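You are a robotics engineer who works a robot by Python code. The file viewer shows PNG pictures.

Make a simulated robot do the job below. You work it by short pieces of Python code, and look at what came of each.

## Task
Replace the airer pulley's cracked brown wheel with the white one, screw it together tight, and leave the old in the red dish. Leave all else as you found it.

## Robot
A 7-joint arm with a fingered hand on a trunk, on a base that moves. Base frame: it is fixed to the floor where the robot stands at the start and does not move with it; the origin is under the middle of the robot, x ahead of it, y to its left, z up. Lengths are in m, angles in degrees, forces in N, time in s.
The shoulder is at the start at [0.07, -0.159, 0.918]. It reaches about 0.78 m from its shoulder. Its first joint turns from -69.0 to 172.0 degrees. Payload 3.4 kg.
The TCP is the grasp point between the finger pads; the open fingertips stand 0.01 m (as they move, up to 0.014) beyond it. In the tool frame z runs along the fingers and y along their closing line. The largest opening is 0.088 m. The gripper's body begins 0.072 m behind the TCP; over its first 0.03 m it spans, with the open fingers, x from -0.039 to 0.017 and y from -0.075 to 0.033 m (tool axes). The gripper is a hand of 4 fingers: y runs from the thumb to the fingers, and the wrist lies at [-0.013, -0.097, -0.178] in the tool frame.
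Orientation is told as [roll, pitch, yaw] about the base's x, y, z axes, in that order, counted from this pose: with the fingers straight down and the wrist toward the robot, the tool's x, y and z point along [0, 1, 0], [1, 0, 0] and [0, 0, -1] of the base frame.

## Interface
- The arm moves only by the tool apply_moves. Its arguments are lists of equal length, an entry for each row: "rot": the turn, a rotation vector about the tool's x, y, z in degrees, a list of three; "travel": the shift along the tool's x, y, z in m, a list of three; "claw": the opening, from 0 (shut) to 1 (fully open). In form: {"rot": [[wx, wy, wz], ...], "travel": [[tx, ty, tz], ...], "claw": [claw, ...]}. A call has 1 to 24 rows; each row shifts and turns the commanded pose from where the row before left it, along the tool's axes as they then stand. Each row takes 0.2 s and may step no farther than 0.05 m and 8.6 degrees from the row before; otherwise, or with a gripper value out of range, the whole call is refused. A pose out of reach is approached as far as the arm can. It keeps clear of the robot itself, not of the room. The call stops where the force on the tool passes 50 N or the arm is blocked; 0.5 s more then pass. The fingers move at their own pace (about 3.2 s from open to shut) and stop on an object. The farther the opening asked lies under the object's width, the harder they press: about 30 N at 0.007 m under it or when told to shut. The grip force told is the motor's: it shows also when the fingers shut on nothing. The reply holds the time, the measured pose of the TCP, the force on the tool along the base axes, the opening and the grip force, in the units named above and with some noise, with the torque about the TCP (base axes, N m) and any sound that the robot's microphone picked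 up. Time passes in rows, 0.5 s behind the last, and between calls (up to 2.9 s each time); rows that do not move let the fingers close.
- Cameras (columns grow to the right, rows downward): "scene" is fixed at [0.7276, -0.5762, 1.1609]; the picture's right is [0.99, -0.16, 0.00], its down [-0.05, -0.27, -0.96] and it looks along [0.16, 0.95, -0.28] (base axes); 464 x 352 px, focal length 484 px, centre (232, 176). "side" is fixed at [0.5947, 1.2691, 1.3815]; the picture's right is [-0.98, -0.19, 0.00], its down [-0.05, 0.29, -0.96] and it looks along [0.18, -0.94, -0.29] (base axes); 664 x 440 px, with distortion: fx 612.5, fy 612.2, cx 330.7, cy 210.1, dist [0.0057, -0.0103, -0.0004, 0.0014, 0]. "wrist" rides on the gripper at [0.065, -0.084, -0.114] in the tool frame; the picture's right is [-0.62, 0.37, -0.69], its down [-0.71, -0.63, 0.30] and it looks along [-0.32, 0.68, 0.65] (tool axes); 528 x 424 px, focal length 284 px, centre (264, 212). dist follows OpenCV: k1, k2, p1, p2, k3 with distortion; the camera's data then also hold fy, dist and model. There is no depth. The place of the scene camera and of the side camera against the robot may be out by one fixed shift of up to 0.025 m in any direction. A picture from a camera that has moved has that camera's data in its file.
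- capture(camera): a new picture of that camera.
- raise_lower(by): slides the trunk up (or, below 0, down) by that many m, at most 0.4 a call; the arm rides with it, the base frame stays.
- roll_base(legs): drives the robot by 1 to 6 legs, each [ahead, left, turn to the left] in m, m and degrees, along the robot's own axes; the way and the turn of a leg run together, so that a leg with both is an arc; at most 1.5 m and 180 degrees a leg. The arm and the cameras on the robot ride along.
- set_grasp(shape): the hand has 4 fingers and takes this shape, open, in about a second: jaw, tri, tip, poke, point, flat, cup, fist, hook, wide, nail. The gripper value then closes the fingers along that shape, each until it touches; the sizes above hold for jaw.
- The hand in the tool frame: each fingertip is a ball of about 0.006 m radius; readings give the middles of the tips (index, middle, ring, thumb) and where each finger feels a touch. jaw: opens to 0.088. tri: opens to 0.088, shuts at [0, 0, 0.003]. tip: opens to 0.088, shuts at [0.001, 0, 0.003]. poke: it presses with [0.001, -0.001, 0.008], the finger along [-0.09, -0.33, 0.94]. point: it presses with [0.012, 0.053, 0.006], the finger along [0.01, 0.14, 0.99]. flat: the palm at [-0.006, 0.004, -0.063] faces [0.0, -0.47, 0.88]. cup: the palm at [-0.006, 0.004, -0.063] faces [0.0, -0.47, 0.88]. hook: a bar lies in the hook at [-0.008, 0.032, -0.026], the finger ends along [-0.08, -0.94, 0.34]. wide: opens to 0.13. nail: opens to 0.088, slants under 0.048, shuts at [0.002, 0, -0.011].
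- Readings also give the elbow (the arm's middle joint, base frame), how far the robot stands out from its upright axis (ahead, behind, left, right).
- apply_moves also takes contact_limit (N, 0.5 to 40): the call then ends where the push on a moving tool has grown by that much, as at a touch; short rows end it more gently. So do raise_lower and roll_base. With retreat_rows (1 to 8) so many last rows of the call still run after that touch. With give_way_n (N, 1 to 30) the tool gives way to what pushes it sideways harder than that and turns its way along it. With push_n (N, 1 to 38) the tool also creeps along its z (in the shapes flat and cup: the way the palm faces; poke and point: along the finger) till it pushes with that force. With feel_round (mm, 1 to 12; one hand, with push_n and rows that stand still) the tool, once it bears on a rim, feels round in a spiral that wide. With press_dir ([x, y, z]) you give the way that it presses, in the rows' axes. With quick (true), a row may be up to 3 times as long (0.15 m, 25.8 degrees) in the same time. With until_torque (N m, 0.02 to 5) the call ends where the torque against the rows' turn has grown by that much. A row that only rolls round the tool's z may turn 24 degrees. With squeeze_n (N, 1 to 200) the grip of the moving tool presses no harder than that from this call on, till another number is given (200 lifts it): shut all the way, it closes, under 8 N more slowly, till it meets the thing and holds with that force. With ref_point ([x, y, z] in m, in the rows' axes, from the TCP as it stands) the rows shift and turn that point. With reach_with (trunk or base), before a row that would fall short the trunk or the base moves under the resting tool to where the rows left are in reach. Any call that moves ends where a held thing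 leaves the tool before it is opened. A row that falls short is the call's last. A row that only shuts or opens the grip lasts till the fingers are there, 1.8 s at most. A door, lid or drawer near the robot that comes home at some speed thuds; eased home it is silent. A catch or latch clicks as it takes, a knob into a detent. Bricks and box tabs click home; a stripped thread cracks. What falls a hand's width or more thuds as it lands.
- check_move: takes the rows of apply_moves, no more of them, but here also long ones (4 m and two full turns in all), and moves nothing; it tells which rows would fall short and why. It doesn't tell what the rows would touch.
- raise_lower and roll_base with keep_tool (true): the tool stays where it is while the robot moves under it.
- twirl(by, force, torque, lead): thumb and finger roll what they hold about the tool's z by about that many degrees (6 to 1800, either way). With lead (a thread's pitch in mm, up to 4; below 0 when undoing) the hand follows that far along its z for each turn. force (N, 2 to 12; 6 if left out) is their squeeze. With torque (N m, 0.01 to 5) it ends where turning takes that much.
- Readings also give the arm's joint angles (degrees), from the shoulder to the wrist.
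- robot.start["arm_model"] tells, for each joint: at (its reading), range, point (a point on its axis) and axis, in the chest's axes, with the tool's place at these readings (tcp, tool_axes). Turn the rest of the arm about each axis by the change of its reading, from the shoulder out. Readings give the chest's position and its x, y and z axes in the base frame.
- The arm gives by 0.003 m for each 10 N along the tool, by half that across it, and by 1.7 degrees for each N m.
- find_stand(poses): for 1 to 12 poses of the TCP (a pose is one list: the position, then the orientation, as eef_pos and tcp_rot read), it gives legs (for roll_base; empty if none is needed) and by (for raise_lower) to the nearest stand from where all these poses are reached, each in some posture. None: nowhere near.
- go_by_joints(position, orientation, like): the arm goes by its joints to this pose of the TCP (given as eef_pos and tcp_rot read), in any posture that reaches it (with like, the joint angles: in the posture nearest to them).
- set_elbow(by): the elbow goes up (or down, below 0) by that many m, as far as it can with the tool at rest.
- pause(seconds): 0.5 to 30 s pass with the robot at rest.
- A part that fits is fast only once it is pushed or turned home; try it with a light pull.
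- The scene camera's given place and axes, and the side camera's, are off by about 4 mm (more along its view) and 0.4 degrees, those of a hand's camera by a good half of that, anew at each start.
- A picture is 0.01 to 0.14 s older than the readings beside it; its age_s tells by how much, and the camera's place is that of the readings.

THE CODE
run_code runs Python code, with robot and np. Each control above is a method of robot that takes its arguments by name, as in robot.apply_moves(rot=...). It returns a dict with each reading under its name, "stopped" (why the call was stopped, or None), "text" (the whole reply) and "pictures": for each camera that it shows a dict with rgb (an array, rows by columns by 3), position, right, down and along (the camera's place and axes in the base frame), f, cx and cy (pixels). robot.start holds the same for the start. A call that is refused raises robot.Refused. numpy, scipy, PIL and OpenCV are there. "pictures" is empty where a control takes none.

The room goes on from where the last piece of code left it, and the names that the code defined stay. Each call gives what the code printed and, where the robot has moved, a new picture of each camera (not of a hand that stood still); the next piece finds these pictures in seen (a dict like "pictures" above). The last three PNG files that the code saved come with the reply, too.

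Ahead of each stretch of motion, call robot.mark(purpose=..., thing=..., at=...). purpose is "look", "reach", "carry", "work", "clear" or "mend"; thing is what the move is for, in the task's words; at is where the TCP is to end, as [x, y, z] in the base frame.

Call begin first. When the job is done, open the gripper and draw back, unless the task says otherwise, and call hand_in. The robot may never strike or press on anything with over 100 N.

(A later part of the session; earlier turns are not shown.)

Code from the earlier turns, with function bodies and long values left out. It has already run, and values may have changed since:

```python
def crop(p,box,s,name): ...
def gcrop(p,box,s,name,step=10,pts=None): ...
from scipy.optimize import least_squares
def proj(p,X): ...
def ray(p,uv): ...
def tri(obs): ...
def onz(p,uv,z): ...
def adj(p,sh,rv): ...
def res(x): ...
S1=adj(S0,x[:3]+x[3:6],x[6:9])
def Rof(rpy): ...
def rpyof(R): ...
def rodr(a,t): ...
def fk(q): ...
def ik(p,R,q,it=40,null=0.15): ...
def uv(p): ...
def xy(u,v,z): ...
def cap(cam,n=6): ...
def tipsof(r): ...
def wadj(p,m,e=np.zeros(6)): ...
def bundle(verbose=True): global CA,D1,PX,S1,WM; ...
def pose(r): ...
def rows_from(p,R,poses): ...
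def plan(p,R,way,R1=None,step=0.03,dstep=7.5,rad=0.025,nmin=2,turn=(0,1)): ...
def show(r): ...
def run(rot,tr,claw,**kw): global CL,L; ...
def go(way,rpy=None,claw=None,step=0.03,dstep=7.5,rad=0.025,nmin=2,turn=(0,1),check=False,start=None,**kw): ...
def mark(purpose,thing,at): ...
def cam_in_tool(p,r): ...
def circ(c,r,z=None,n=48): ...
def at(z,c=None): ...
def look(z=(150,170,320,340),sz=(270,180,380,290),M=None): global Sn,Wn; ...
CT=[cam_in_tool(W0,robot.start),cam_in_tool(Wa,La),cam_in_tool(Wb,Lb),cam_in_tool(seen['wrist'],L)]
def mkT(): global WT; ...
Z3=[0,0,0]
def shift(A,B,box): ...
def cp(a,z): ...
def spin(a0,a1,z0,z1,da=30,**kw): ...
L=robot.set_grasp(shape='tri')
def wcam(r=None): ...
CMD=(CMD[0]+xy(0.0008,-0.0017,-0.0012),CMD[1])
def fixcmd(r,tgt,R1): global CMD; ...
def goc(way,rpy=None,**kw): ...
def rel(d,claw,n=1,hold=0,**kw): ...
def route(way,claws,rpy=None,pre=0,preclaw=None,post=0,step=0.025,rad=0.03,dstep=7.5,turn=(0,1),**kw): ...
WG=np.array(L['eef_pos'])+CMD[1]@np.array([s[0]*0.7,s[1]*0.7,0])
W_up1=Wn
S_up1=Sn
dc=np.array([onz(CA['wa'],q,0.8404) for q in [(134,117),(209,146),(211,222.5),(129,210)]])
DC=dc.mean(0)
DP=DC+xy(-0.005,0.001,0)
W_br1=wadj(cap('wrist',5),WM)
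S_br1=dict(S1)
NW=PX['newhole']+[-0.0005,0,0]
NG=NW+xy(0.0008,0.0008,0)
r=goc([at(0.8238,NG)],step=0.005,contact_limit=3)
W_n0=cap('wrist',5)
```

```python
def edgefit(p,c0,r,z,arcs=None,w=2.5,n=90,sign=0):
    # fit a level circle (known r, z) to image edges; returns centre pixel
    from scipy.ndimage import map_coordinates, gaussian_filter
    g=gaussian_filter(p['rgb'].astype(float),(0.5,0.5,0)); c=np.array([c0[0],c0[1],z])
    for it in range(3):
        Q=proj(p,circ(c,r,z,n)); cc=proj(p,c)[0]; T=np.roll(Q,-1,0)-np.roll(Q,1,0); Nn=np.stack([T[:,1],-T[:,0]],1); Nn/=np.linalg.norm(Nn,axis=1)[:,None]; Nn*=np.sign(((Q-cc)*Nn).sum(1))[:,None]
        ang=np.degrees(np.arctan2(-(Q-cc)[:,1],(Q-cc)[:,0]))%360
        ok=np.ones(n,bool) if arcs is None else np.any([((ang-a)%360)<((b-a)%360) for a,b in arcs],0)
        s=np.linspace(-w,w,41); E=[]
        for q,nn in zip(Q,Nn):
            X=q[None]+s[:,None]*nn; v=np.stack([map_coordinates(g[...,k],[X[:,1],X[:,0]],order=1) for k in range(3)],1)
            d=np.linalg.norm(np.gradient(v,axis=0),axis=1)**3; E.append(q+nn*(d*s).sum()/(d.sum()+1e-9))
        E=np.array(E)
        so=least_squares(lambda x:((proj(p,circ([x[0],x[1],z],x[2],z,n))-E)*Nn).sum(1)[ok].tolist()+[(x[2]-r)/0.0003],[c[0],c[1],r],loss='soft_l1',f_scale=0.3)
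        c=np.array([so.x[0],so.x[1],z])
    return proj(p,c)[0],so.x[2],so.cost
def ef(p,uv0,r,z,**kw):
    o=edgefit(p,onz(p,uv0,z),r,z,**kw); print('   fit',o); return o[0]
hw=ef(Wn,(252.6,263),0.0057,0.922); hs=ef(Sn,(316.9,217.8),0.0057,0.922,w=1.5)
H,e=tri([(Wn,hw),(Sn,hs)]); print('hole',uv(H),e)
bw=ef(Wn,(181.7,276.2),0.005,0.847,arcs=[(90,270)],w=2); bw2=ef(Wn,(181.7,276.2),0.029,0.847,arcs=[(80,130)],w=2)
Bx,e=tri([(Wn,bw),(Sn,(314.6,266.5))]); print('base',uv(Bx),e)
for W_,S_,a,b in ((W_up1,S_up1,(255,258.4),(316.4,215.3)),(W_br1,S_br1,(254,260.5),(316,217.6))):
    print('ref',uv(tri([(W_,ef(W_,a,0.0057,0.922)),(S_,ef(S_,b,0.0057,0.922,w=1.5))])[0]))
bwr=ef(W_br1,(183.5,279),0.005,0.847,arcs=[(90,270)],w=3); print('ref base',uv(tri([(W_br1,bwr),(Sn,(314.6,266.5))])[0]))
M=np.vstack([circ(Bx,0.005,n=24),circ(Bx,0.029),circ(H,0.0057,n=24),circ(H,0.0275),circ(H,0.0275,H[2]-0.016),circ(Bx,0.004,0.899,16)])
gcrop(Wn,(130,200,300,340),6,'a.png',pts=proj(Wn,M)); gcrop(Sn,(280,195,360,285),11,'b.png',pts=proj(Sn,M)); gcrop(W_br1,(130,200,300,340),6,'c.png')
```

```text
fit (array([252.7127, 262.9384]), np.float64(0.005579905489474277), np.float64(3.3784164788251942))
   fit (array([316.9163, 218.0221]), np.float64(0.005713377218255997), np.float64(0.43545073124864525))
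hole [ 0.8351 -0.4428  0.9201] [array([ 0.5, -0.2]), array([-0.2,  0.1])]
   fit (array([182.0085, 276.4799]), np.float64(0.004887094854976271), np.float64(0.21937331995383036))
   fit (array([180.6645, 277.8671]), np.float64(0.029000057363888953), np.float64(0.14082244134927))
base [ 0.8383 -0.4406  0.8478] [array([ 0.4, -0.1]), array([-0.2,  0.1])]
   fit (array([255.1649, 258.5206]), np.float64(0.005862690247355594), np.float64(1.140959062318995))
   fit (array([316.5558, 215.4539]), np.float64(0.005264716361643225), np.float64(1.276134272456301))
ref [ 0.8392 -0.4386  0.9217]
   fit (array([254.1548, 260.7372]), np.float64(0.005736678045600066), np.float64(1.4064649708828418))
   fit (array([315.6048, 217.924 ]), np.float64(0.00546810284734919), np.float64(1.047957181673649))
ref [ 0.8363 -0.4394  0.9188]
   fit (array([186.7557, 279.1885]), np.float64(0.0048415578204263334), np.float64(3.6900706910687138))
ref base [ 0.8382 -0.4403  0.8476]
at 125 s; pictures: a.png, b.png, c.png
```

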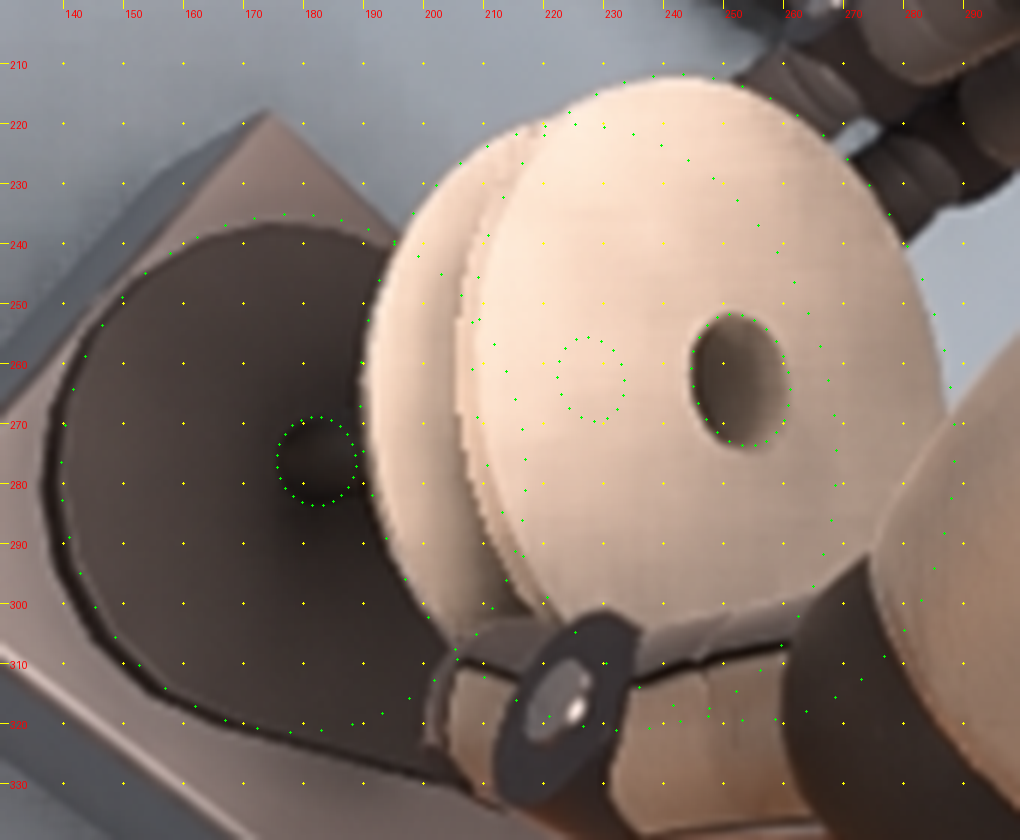

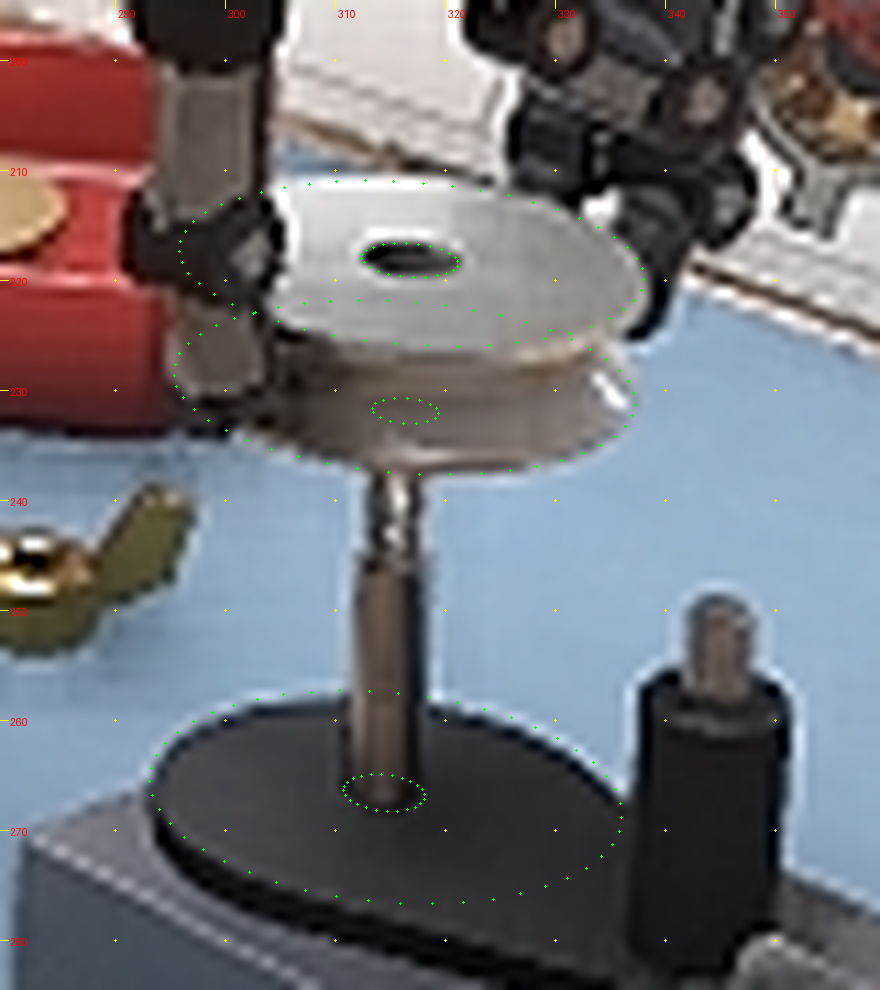

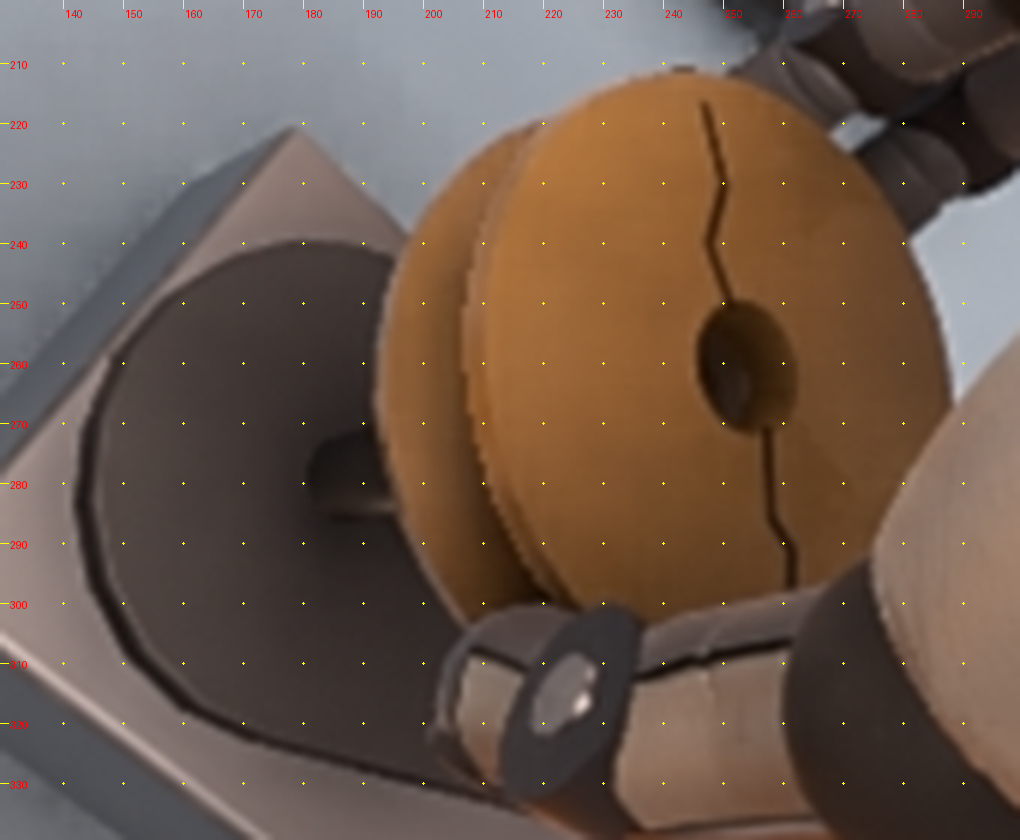

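```python
IG=WG+xy(0.0019,0.0014,0)
mark('carry','new white wheel',at(0.859,IG))
goc([at(0.917,IG),at(0.856,IG)],step=0.004,rad=0.001,contact_limit=3)
look((170,180,330,340),sz=(275,185,365,285))
```

```text
t: 127.7 | eef_pos: [0.9463, 0.0015, 0.8917] | tcp_rot: [-0.2, 0.0, 28.1] | wrist_force: [0.0, -0.5, 0.0] | torque: [-0.01, -0.01, 0.02] | finger_gap: 0.049 | gripper_force: 8.4 | fingertips: [[0.0071, 0.0304, 0.0031], [-0.006, 0.0294, 0.0032], [-0.0204, -0.0037, -0.0548], [0.0001, -0.0321, 0.0033]] | touch: [[0.0071, 0.0248, 0.0034], [-0.0065, 0.0256, 0.003], -, [0.0003, -0.0282, 0.0029]] | joint angles: [121.3, 34.9, 30.8, 120.9, 40.9, 43.6, -70.6] | joints allow a turn about the tool's z of: [340.0, -220.0] | stopped in row 12: the force on the tool changed by as much as was asked; the commanded pose now lies on the row's line, as far along as the tool got | uv [ 0.8385 -0.4386  0.8917]
   err uv [-0.0019  0.0007  0.    ]
at 128 s; pictures: scene, wrist, side, a.png, b.png
```

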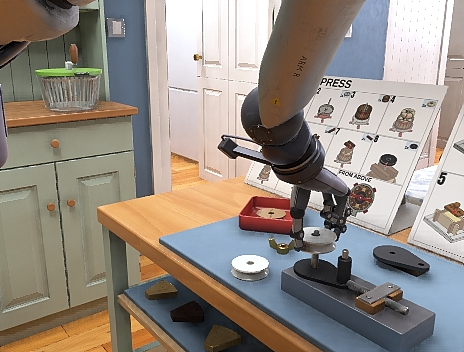

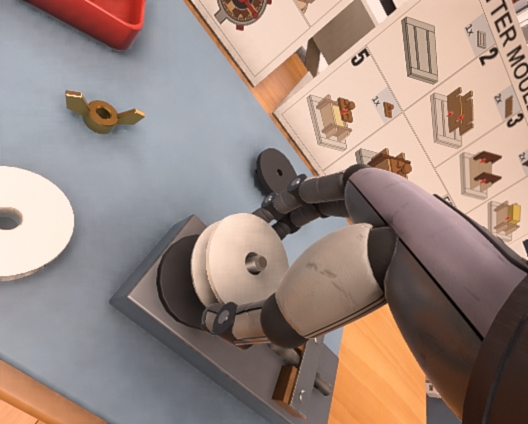

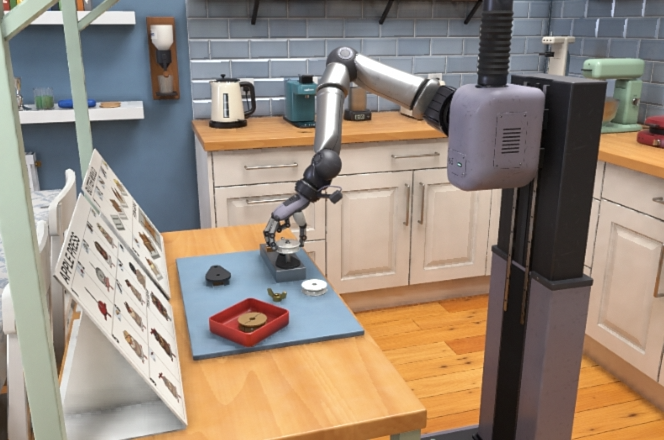

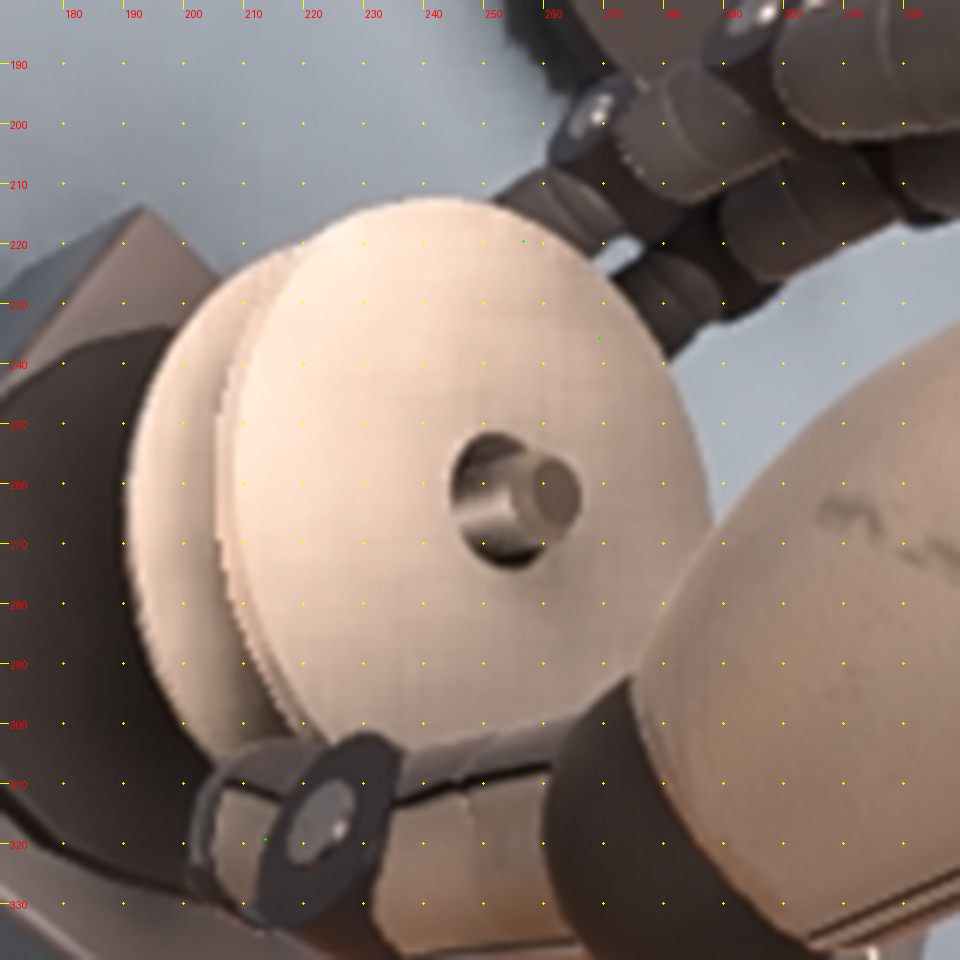

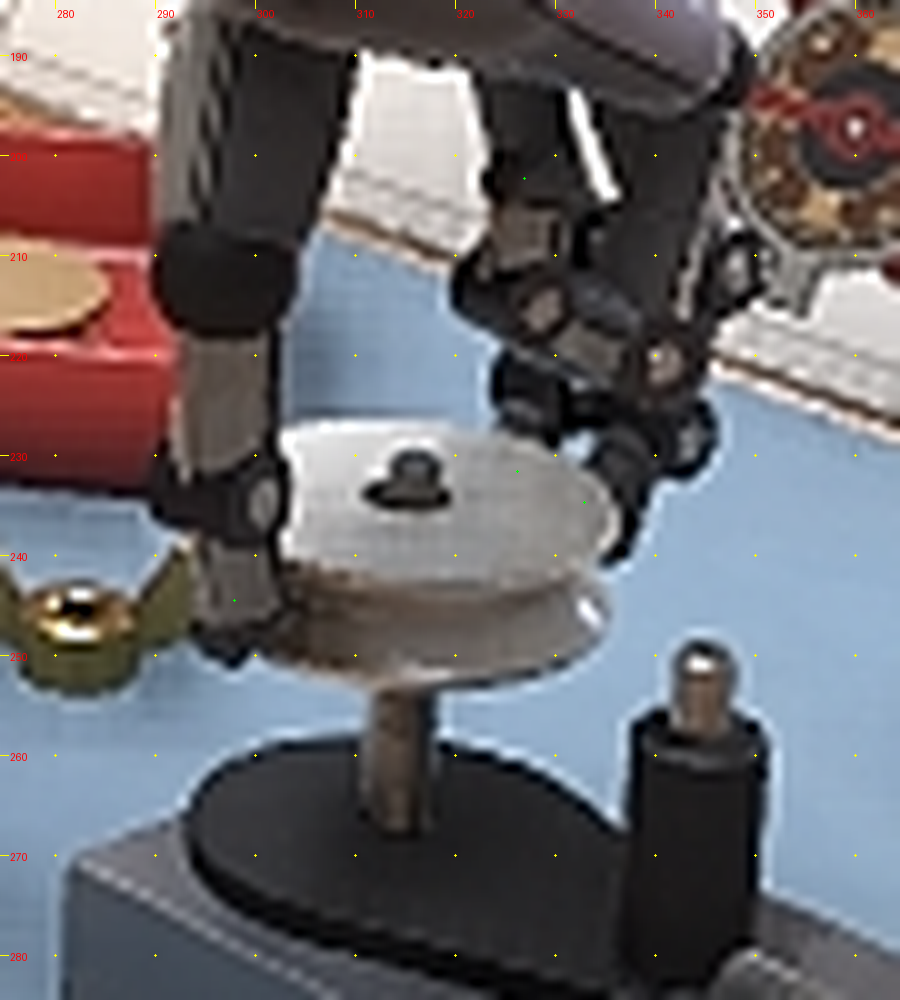

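```python
H=tri([(Wn,(252.8,262.8)),(Sn,(315.2,233.9))])[0]; T_=tri([(Wn,(262.2,261.9)),(Sn,(316,230.9))])[0]; print(uv(H),uv(T_),uv(T_-H))
d=T_-H; d[2]=0; d*=min(1,0.0013/np.linalg.norm(d))
IG=IG+d
mark('carry','new white wheel',at(0.859,IG))
goc([at(0.8918,IG),at(0.856,IG)],step=0.0035,rad=0.0005,contact_limit=4)
look((170,180,330,340),sz=(275,185,365,285))
```

```text
[ 0.8389 -0.4385  0.8955] [ 0.8391 -0.4398  0.9006] [ 0.0002 -0.0013  0.0051]
t: 130.8 | eef_pos: [0.9476, 0.0004, 0.8587] | tcp_rot: [-0.2, 0.0, 28.1] | wrist_force: [0.4, -0.7, 3.7] | torque: [-0.02, 0.04, -0.03] | finger_gap: 0.0489 | gripper_force: 8.0 | fingertips: [[0.0071, 0.0304, 0.0031], [-0.006, 0.0294, 0.0032], [-0.0204, -0.0037, -0.0548], [0.0001, -0.0321, 0.0033]] | touch: [[0.0074, 0.0257, 0.0022], [-0.0067, 0.0264, 0.0035], -, [-0.0006, -0.0274, 0.0036]] | joint angles: [114.7, 34.1, 31.2, 117.8, 34.6, 44.0, -66.7] | joints allow a turn about the tool's z of: [300.0, -210.0] | uv [ 0.8392 -0.4401  0.8587]
   err uv [-0.0015  0.0004  0.0027]
at 131 s; pictures: scene, wrist, side, a.png, b.png
```

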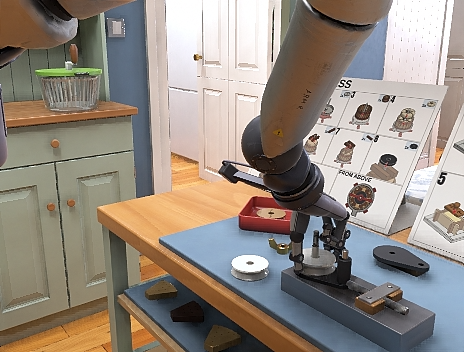

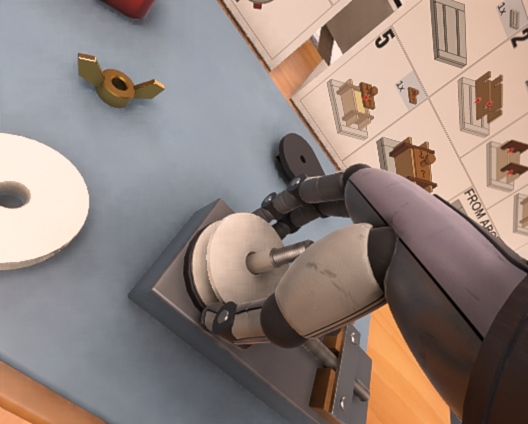

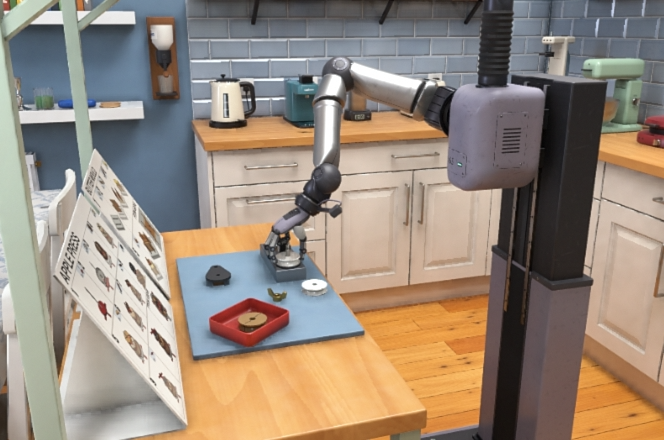

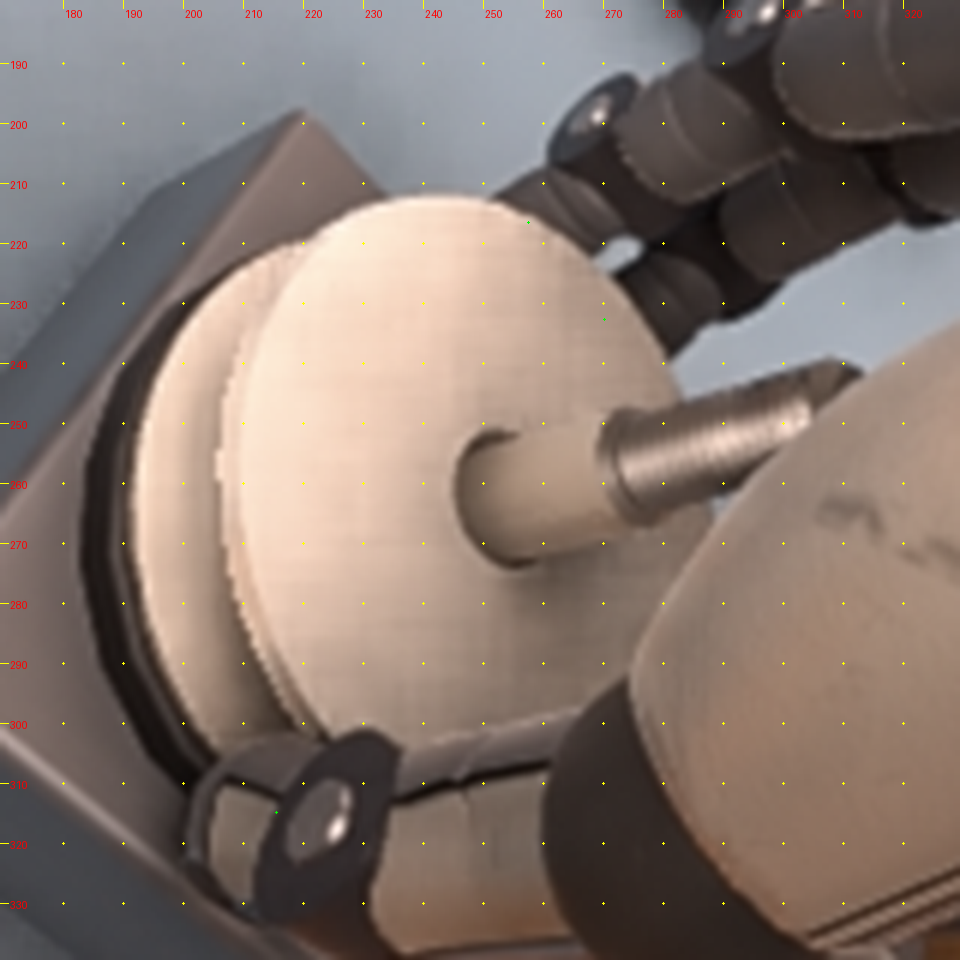

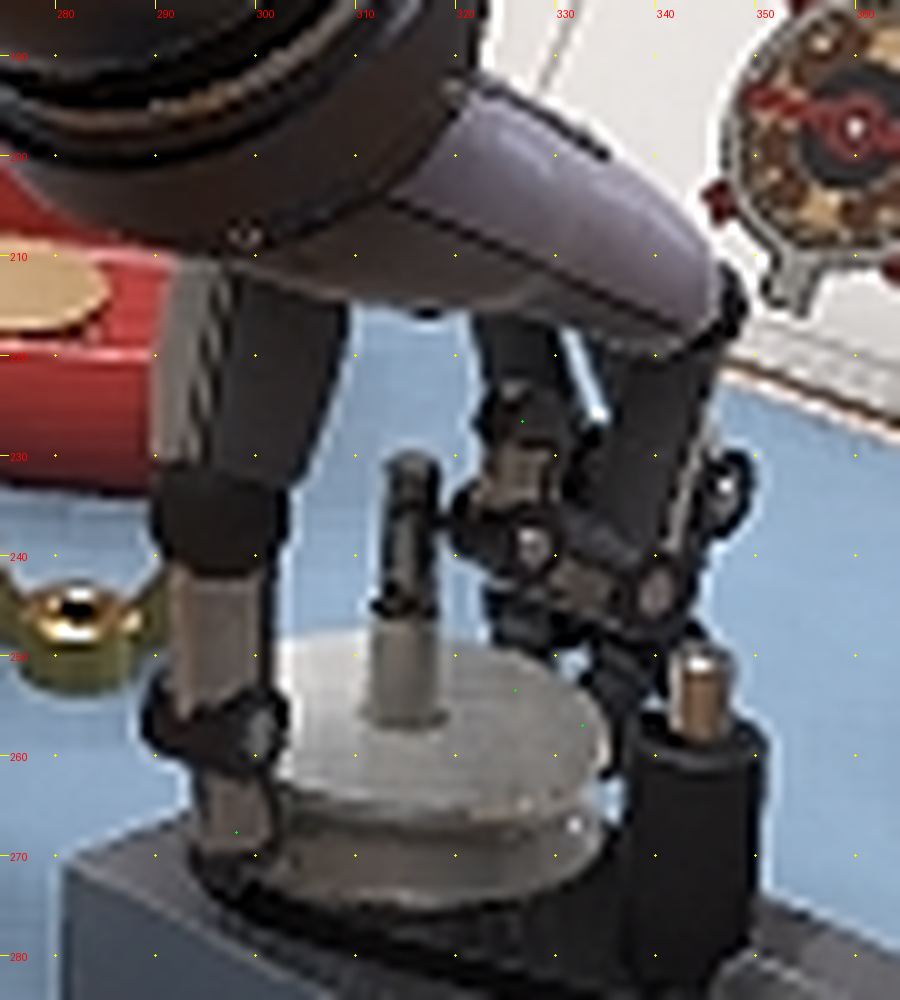

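```python
mark('clear','new white wheel',at(0.859,IG))
rel([0,0,0.002],0.78,hold=2)
UG=xy(0.8025,-0.3452,0)
mark('reach','pale upper wheel',at(0.823,UG))
r=route([at(0.935,IG),at(0.925,UG),at(0.845,UG)],0.78,step=0.028,rad=0.025)
if not r['stopped']: r=goc([at(0.8232,UG)],step=0.005,contact_limit=3)
if not r['stopped']: r=rel(Z3,0.0,hold=6,squeeze_n=8)
gcrop(cap('wrist',3),(170,180,330,340),6,'c.png')
if abs(L['finger_gap']-0.05)<0.004:
    IG=xy(0.8398,-0.4402,0)
    mark('carry','pale upper wheel',at(0.918,IG))
    route([at(0.928,UG),at(0.938,IG),at(0.918,IG)],0.0,step=0.028,rad=0.03,post=1)
look((150,180,310,340),sz=(275,185,365,275))
```

```text
t: 132.0 | eef_pos: [0.9479, 0.0015, 0.858] | tcp_rot: [-0.2, 0.0, 28.1] | wrist_force: [0.7, -0.4, 0.5] | mean force: [0.35, 0.27, 0.25] | torque: [0.0, -0.01, 0.01] | finger_gap: 0.067 | gripper_force: 0.1 | fingertips: [[0.0077, 0.0402, 0.0031], [-0.0065, 0.0401, 0.0028], [-0.0212, -0.0051, -0.0496], [0.0002, -0.041, 0.0029]] | joint angles: [114.7, 34.1, 31.2, 117.8, 34.6, 44.0, -66.6] | joints allow a turn about the tool's z of: [300.0, -210.0] | uv [ 0.84   -0.4393  0.858 ]
t: 134.9 | eef_pos: [0.8697, 0.0653, 0.8452] | tcp_rot: [-0.2, 0.0, 28.1] | wrist_force: [-1.0, -0.4, -0.4] | torque: [-0.02, -0.02, 0.01] | finger_gap: 0.0674 | gripper_force: 0.1 | fingertips: [[0.0077, 0.0402, 0.0031], [-0.0065, 0.0401, 0.0028], [-0.0209, -0.0057, -0.0472], [0.0002, -0.041, 0.0029]] | joint angles: [109.4, 17.4, 38.1, 119.8, 37.9, 55.7, -53.4] | joints allow a turn about the tool's z of: [280.0, -230.0] | uv [ 0.8004 -0.3465  0.8452]
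   err uv [-0.0021 -0.0013  0.0002]
t: 136.6 | eef_pos: [0.8709, 0.0654, 0.8247] | tcp_rot: [-0.2, 0.0, 28.1] | wrist_force: [-0.1, 0.2, -0.9] | torque: [0.08, -0.04, -0.02] | finger_gap: 0.0674 | gripper_force: 0.0 | fingertips: [[0.0077, 0.0402, 0.0031], [-0.0065, 0.0401, 0.0028], [-0.0209, -0.0057, -0.0472], [0.0002, -0.041, 0.0029]] | joint angles: [105.5, 16.1, 37.3, 116.9, 35.0, 55.6, -51.7] | joints allow a turn about the tool's z of: [280.0, -230.0] | uv [ 0.8015 -0.3469  0.8247]
   err uv [-0.001  -0.0017  0.0015]
t: 138.9 | eef_pos: [0.8711, 0.0654, 0.8248] | tcp_rot: [-0.2, 0.0, 28.1] | wrist_force: [0.2, 0.5, -1.5] | mean force: [0.1, -0.17, 0.09] | torque: [0.01, -0.04, 0.0] | finger_gap: 0.0492 | gripper_force: 8.2 | fingertips: [[0.0077, 0.0304, 0.0038], [-0.0077, 0.0311, 0.0032], [-0.0209, -0.0066, -0.0538], [-0.0002, -0.0316, 0.0042]] | touch: [[0.0067, 0.0266, 0.0036], [-0.0061, 0.0274, 0.003], -, [0.0, -0.0286, 0.0028]] | joint angles: [105.5, 16.1, 37.3, 116.9, 34.9, 55.7, -51.7] | joints allow a turn about the tool's z of: [280.0, -230.0] | uv [ 0.8017 -0.347   0.8248]
t: 141.5 | eef_pos: [0.9497, -0.001, 0.9185] | tcp_rot: [-0.2, 0.0, 28.1] | wrist_force: [-0.9, -0.5, -0.3] | torque: [-0.03, -0.03, 0.01] | finger_gap: 0.0491 | gripper_force: 8.3 | fingertips: [[0.0077, 0.0304, 0.0038], [-0.0065, 0.0297, 0.0032], [-0.0213, -0.0043, -0.0547], [-0.0002, -0.0316, 0.0042]] | touch: [[0.0075, 0.0269, 0.0031], [-0.0061, 0.0258, 0.0025], -, [-0.0005, -0.0281, 0.0029]] | joint angles: [127.1, 35.3, 29.9, 122.6, 46.7, 42.4, -74.3] | joints allow a turn about the tool's z of: [340.0, -220.0] | uv [ 0.8404 -0.4423  0.9185]
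   err uv [ 0.0006 -0.0021  0.0005]
at 142 s; pictures: scene, wrist, side, c.png, a.png, b.png
```

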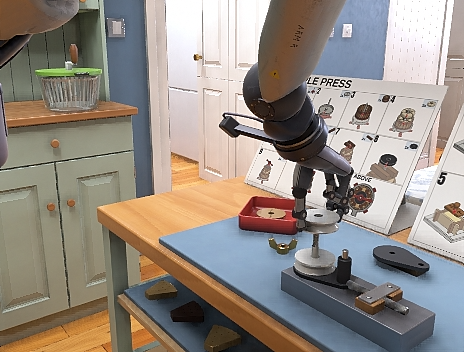

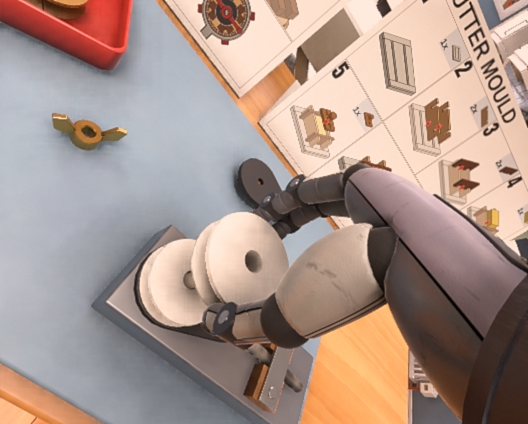

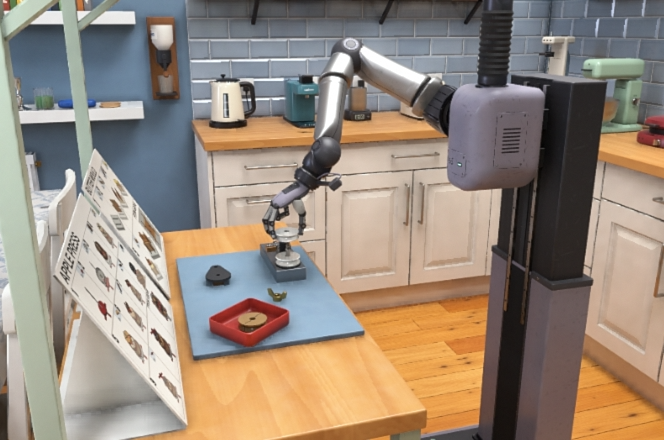

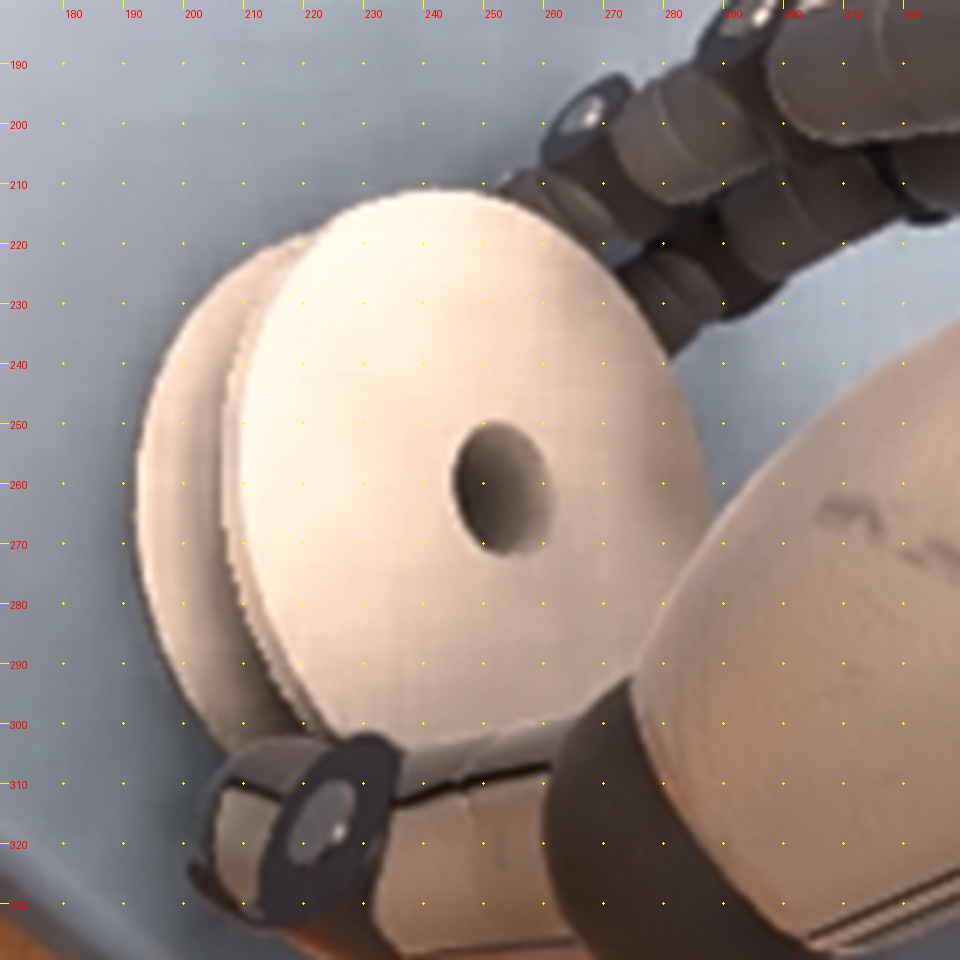

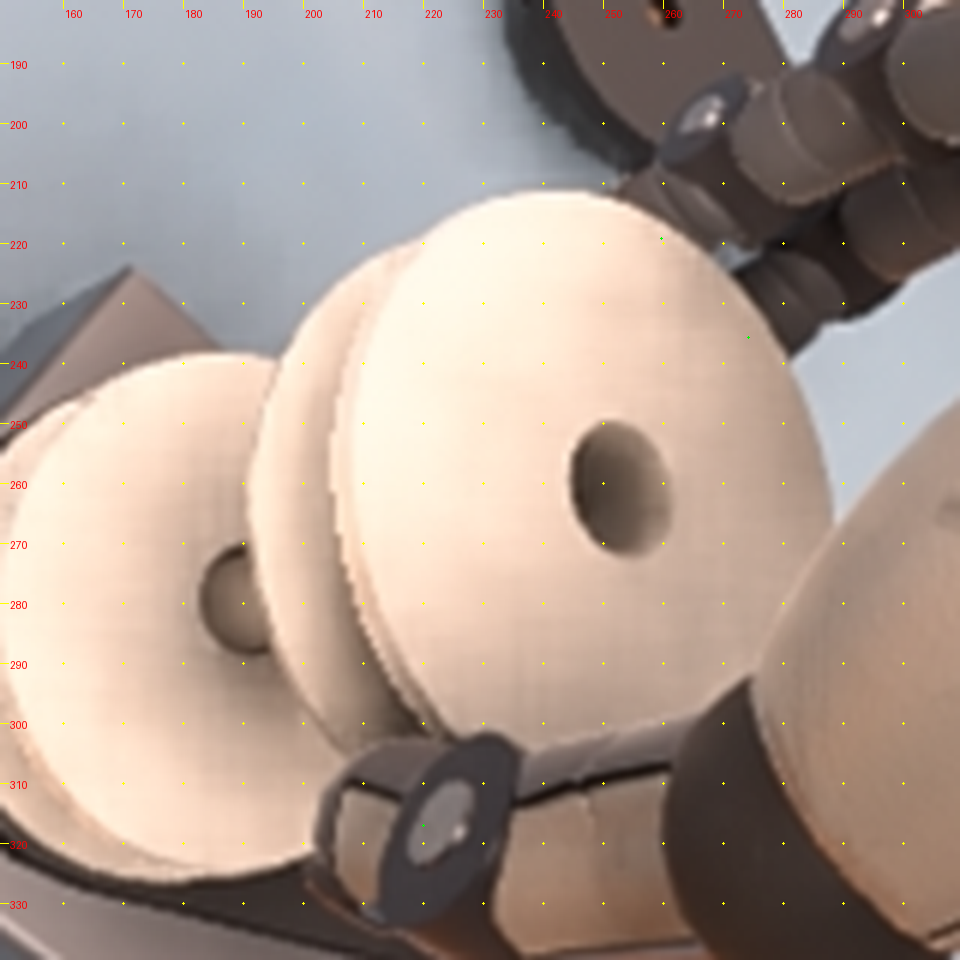

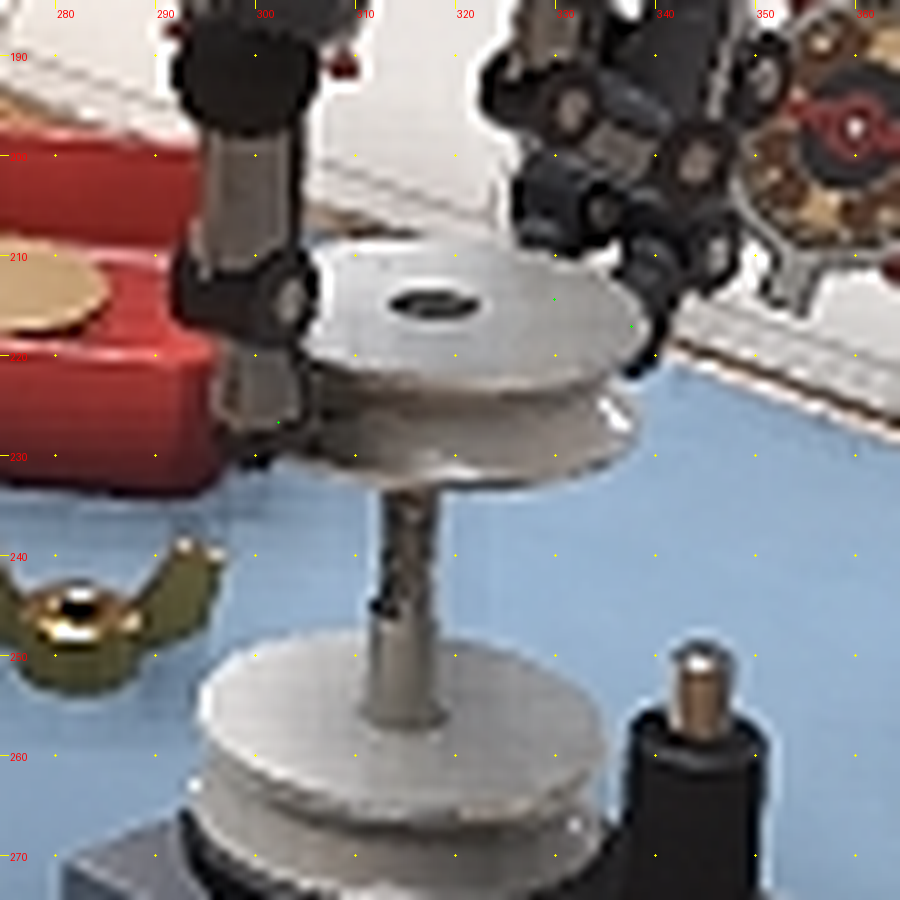

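```python
H=tri([(Wn,ef(Wn,(253,260.8),0.0057,0.922)),(Sn,(317.9,214.8))])[0]; Bx=tri([(Wn,ef(Wn,(190.5,279.3),0.0057,0.864,arcs=[(90,270)],w=1.5)),(Sn,(314.9,255.7))])[0]
print(uv(H),uv(Bx),uv(Bx-H))
err=np.array(L['eef_pos'])-CMD[0]
d=Bx-H+0.7*err+xy(0.0004,0,0); d[2]=0; print('corr',uv(d))
IG=IG+d
mark('carry','pale upper wheel',at(0.876,IG))
goc([at(0.916,IG),at(0.8735,IG)],step=0.004,rad=0.001,contact_limit=3.5)
look((170,180,330,340),sz=(275,185,365,285))
```

```text
fit (array([252.9812, 260.8634]), np.float64(0.005825892877062908), np.float64(1.0816609670659525))
   fit (array([190.8768, 279.4029]), np.float64(0.005890159940750958), np.float64(0.24479028438465716))
[ 0.8398 -0.4398  0.9225] [ 0.8384 -0.4395  0.8633] [-0.0014  0.0003 -0.0592]
corr [-0.0006 -0.0012  0.    ]
t: 145.0 | eef_pos: [0.9463, -0.0015, 0.8747] | tcp_rot: [-0.1, 0.0, 28.1] | wrist_force: [0.2, 1.7, 1.5] | torque: [0.04, 0.0, -0.01] | finger_gap: 0.0491 | gripper_force: 8.3 | fingertips: [[0.0073, 0.0299, 0.003], [-0.0065, 0.0297, 0.0032], [-0.0213, -0.0043, -0.0547], [-0.0002, -0.0316, 0.0042]] | touch: [[0.0072, 0.0272, 0.003], [-0.0058, 0.0267, 0.0032], -, [0.0008, -0.0279, 0.0031]] | joint angles: [118.3, 34.8, 30.5, 119.9, 37.1, 43.8, -68.1] | joints allow a turn about the tool's z of: [340.0, -210.0] | uv [ 0.8372 -0.4412  0.8747]
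   err uv [-0.0021  0.0002  0.0012]
at 145 s; pictures: scene, wrist, side, a.png, b.png
```

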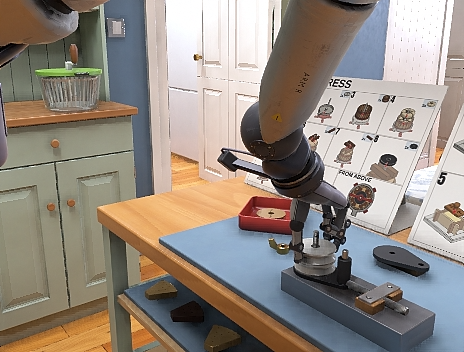

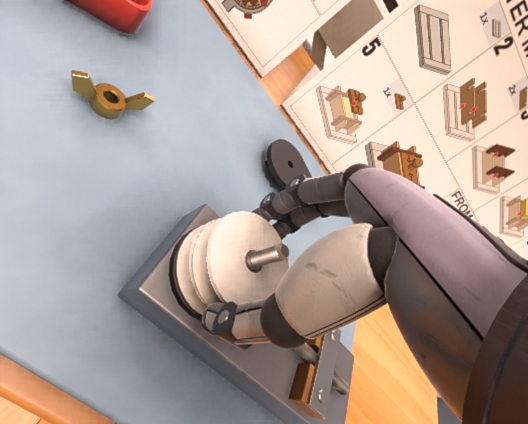

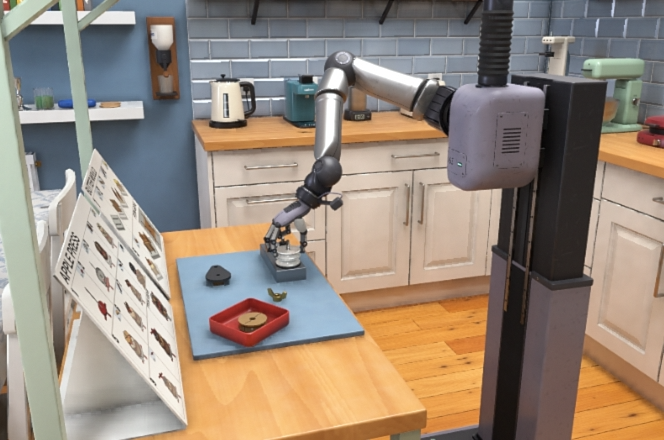

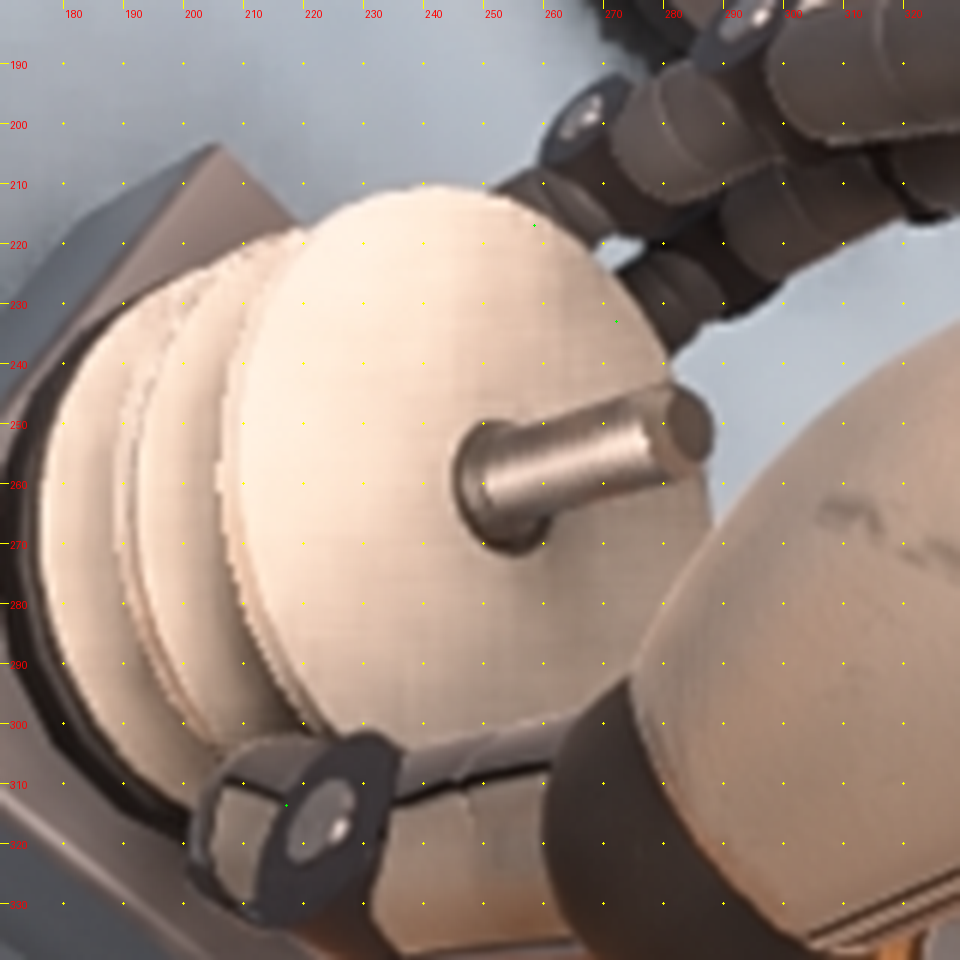

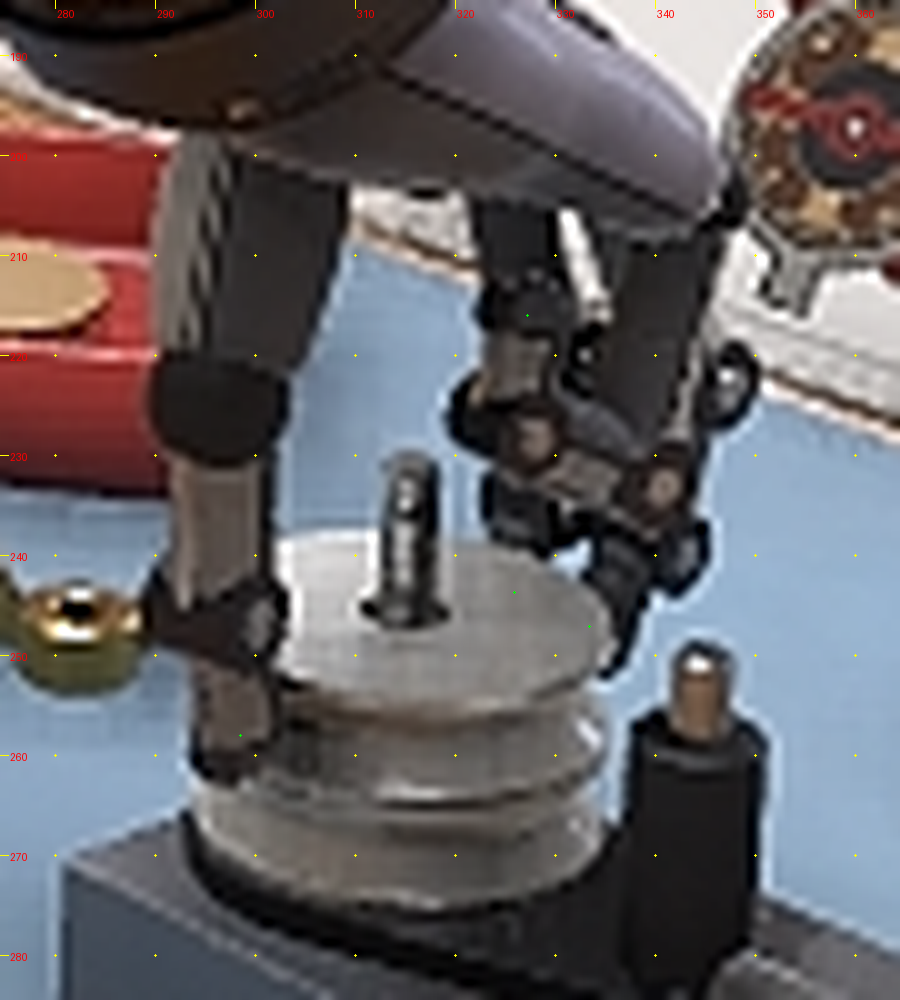

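```python
mark('clear','pale upper wheel',at(0.875,IG))
rel([0,0,0.001],0.79,hold=2)
CG2=xy(0.999,-0.4578,0)
mark('reach','top cheek',at(0.8305,CG2))
r=route([at(0.932,IG),at(0.922,CG2),at(0.85,CG2)],0.8,step=0.028,rad=0.025)
if not r['stopped']: r=goc([at(0.8303,CG2)],step=0.005,contact_limit=3)
look((150,180,310,340),sz=(275,200,445,300))
```

```text
t: 146.6 | eef_pos: [0.9477, -0.0022, 0.8758] | tcp_rot: [-0.2, 0.0, 28.1] | wrist_force: [0.9, 0.3, -1.0] | mean force: [0.49, -0.08, 0.28] | torque: [0.01, -0.01, 0.02] | finger_gap: 0.07 | gripper_force: 0.2 | fingertips: [[0.0075, 0.0406, 0.0034], [-0.0067, 0.0409, 0.0035], [-0.0217, -0.0055, -0.0468], [0.0002, -0.0425, 0.0031]] | joint angles: [118.4, 34.8, 30.4, 119.9, 37.3, 43.6, -68.3] | joints allow a turn about the tool's z of: [340.0, -210.0] | uv [ 0.8381 -0.4425  0.8758]
t: 149.7 | eef_pos: [1.0953, 0.0589, 0.8495] | tcp_rot: [-0.2, 0.1, 28.1] | wrist_force: [-0.1, -0.7, 0.5] | torque: [0.01, -0.04, -0.03] | finger_gap: 0.0705 | gripper_force: 0.0 | fingertips: [[0.0075, 0.0406, 0.0034], [-0.0069, 0.0407, 0.0027], [-0.0206, -0.0063, -0.0455], [0.0002, -0.0425, 0.0031]] | joint angles: [105.1, 17.3, 28.3, 73.2, 75.7, 20.0, -102.4] | joints allow a turn about the tool's z of: [80.0, -10.0] | uv [ 0.9972 -0.457   0.8495]
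   err uv [-0.0018  0.0008 -0.0005]
t: 151.2 | eef_pos: [1.0965, 0.0588, 0.8309] | tcp_rot: [-0.2, 0.1, 28.1] | wrist_force: [-0.2, -0.5, 0.4] | torque: [-0.02, 0.0, 0.0] | finger_gap: 0.0705 | gripper_force: 0.0 | fingertips: [[0.0075, 0.0406, 0.0034], [-0.0069, 0.0407, 0.0027], [-0.0206, -0.0063, -0.0455], [0.0002, -0.0425, 0.0031]] | joint angles: [102.0, 16.5, 28.2, 70.6, 73.4, 19.0, -100.3] | joints allow a turn about the tool's z of: [70.0, -10.0] | uv [ 0.9982 -0.4576  0.8309]
   err uv [-0.0008  0.0002  0.0006]
at 151 s; pictures: scene, wrist, side, a.png, b.png
```

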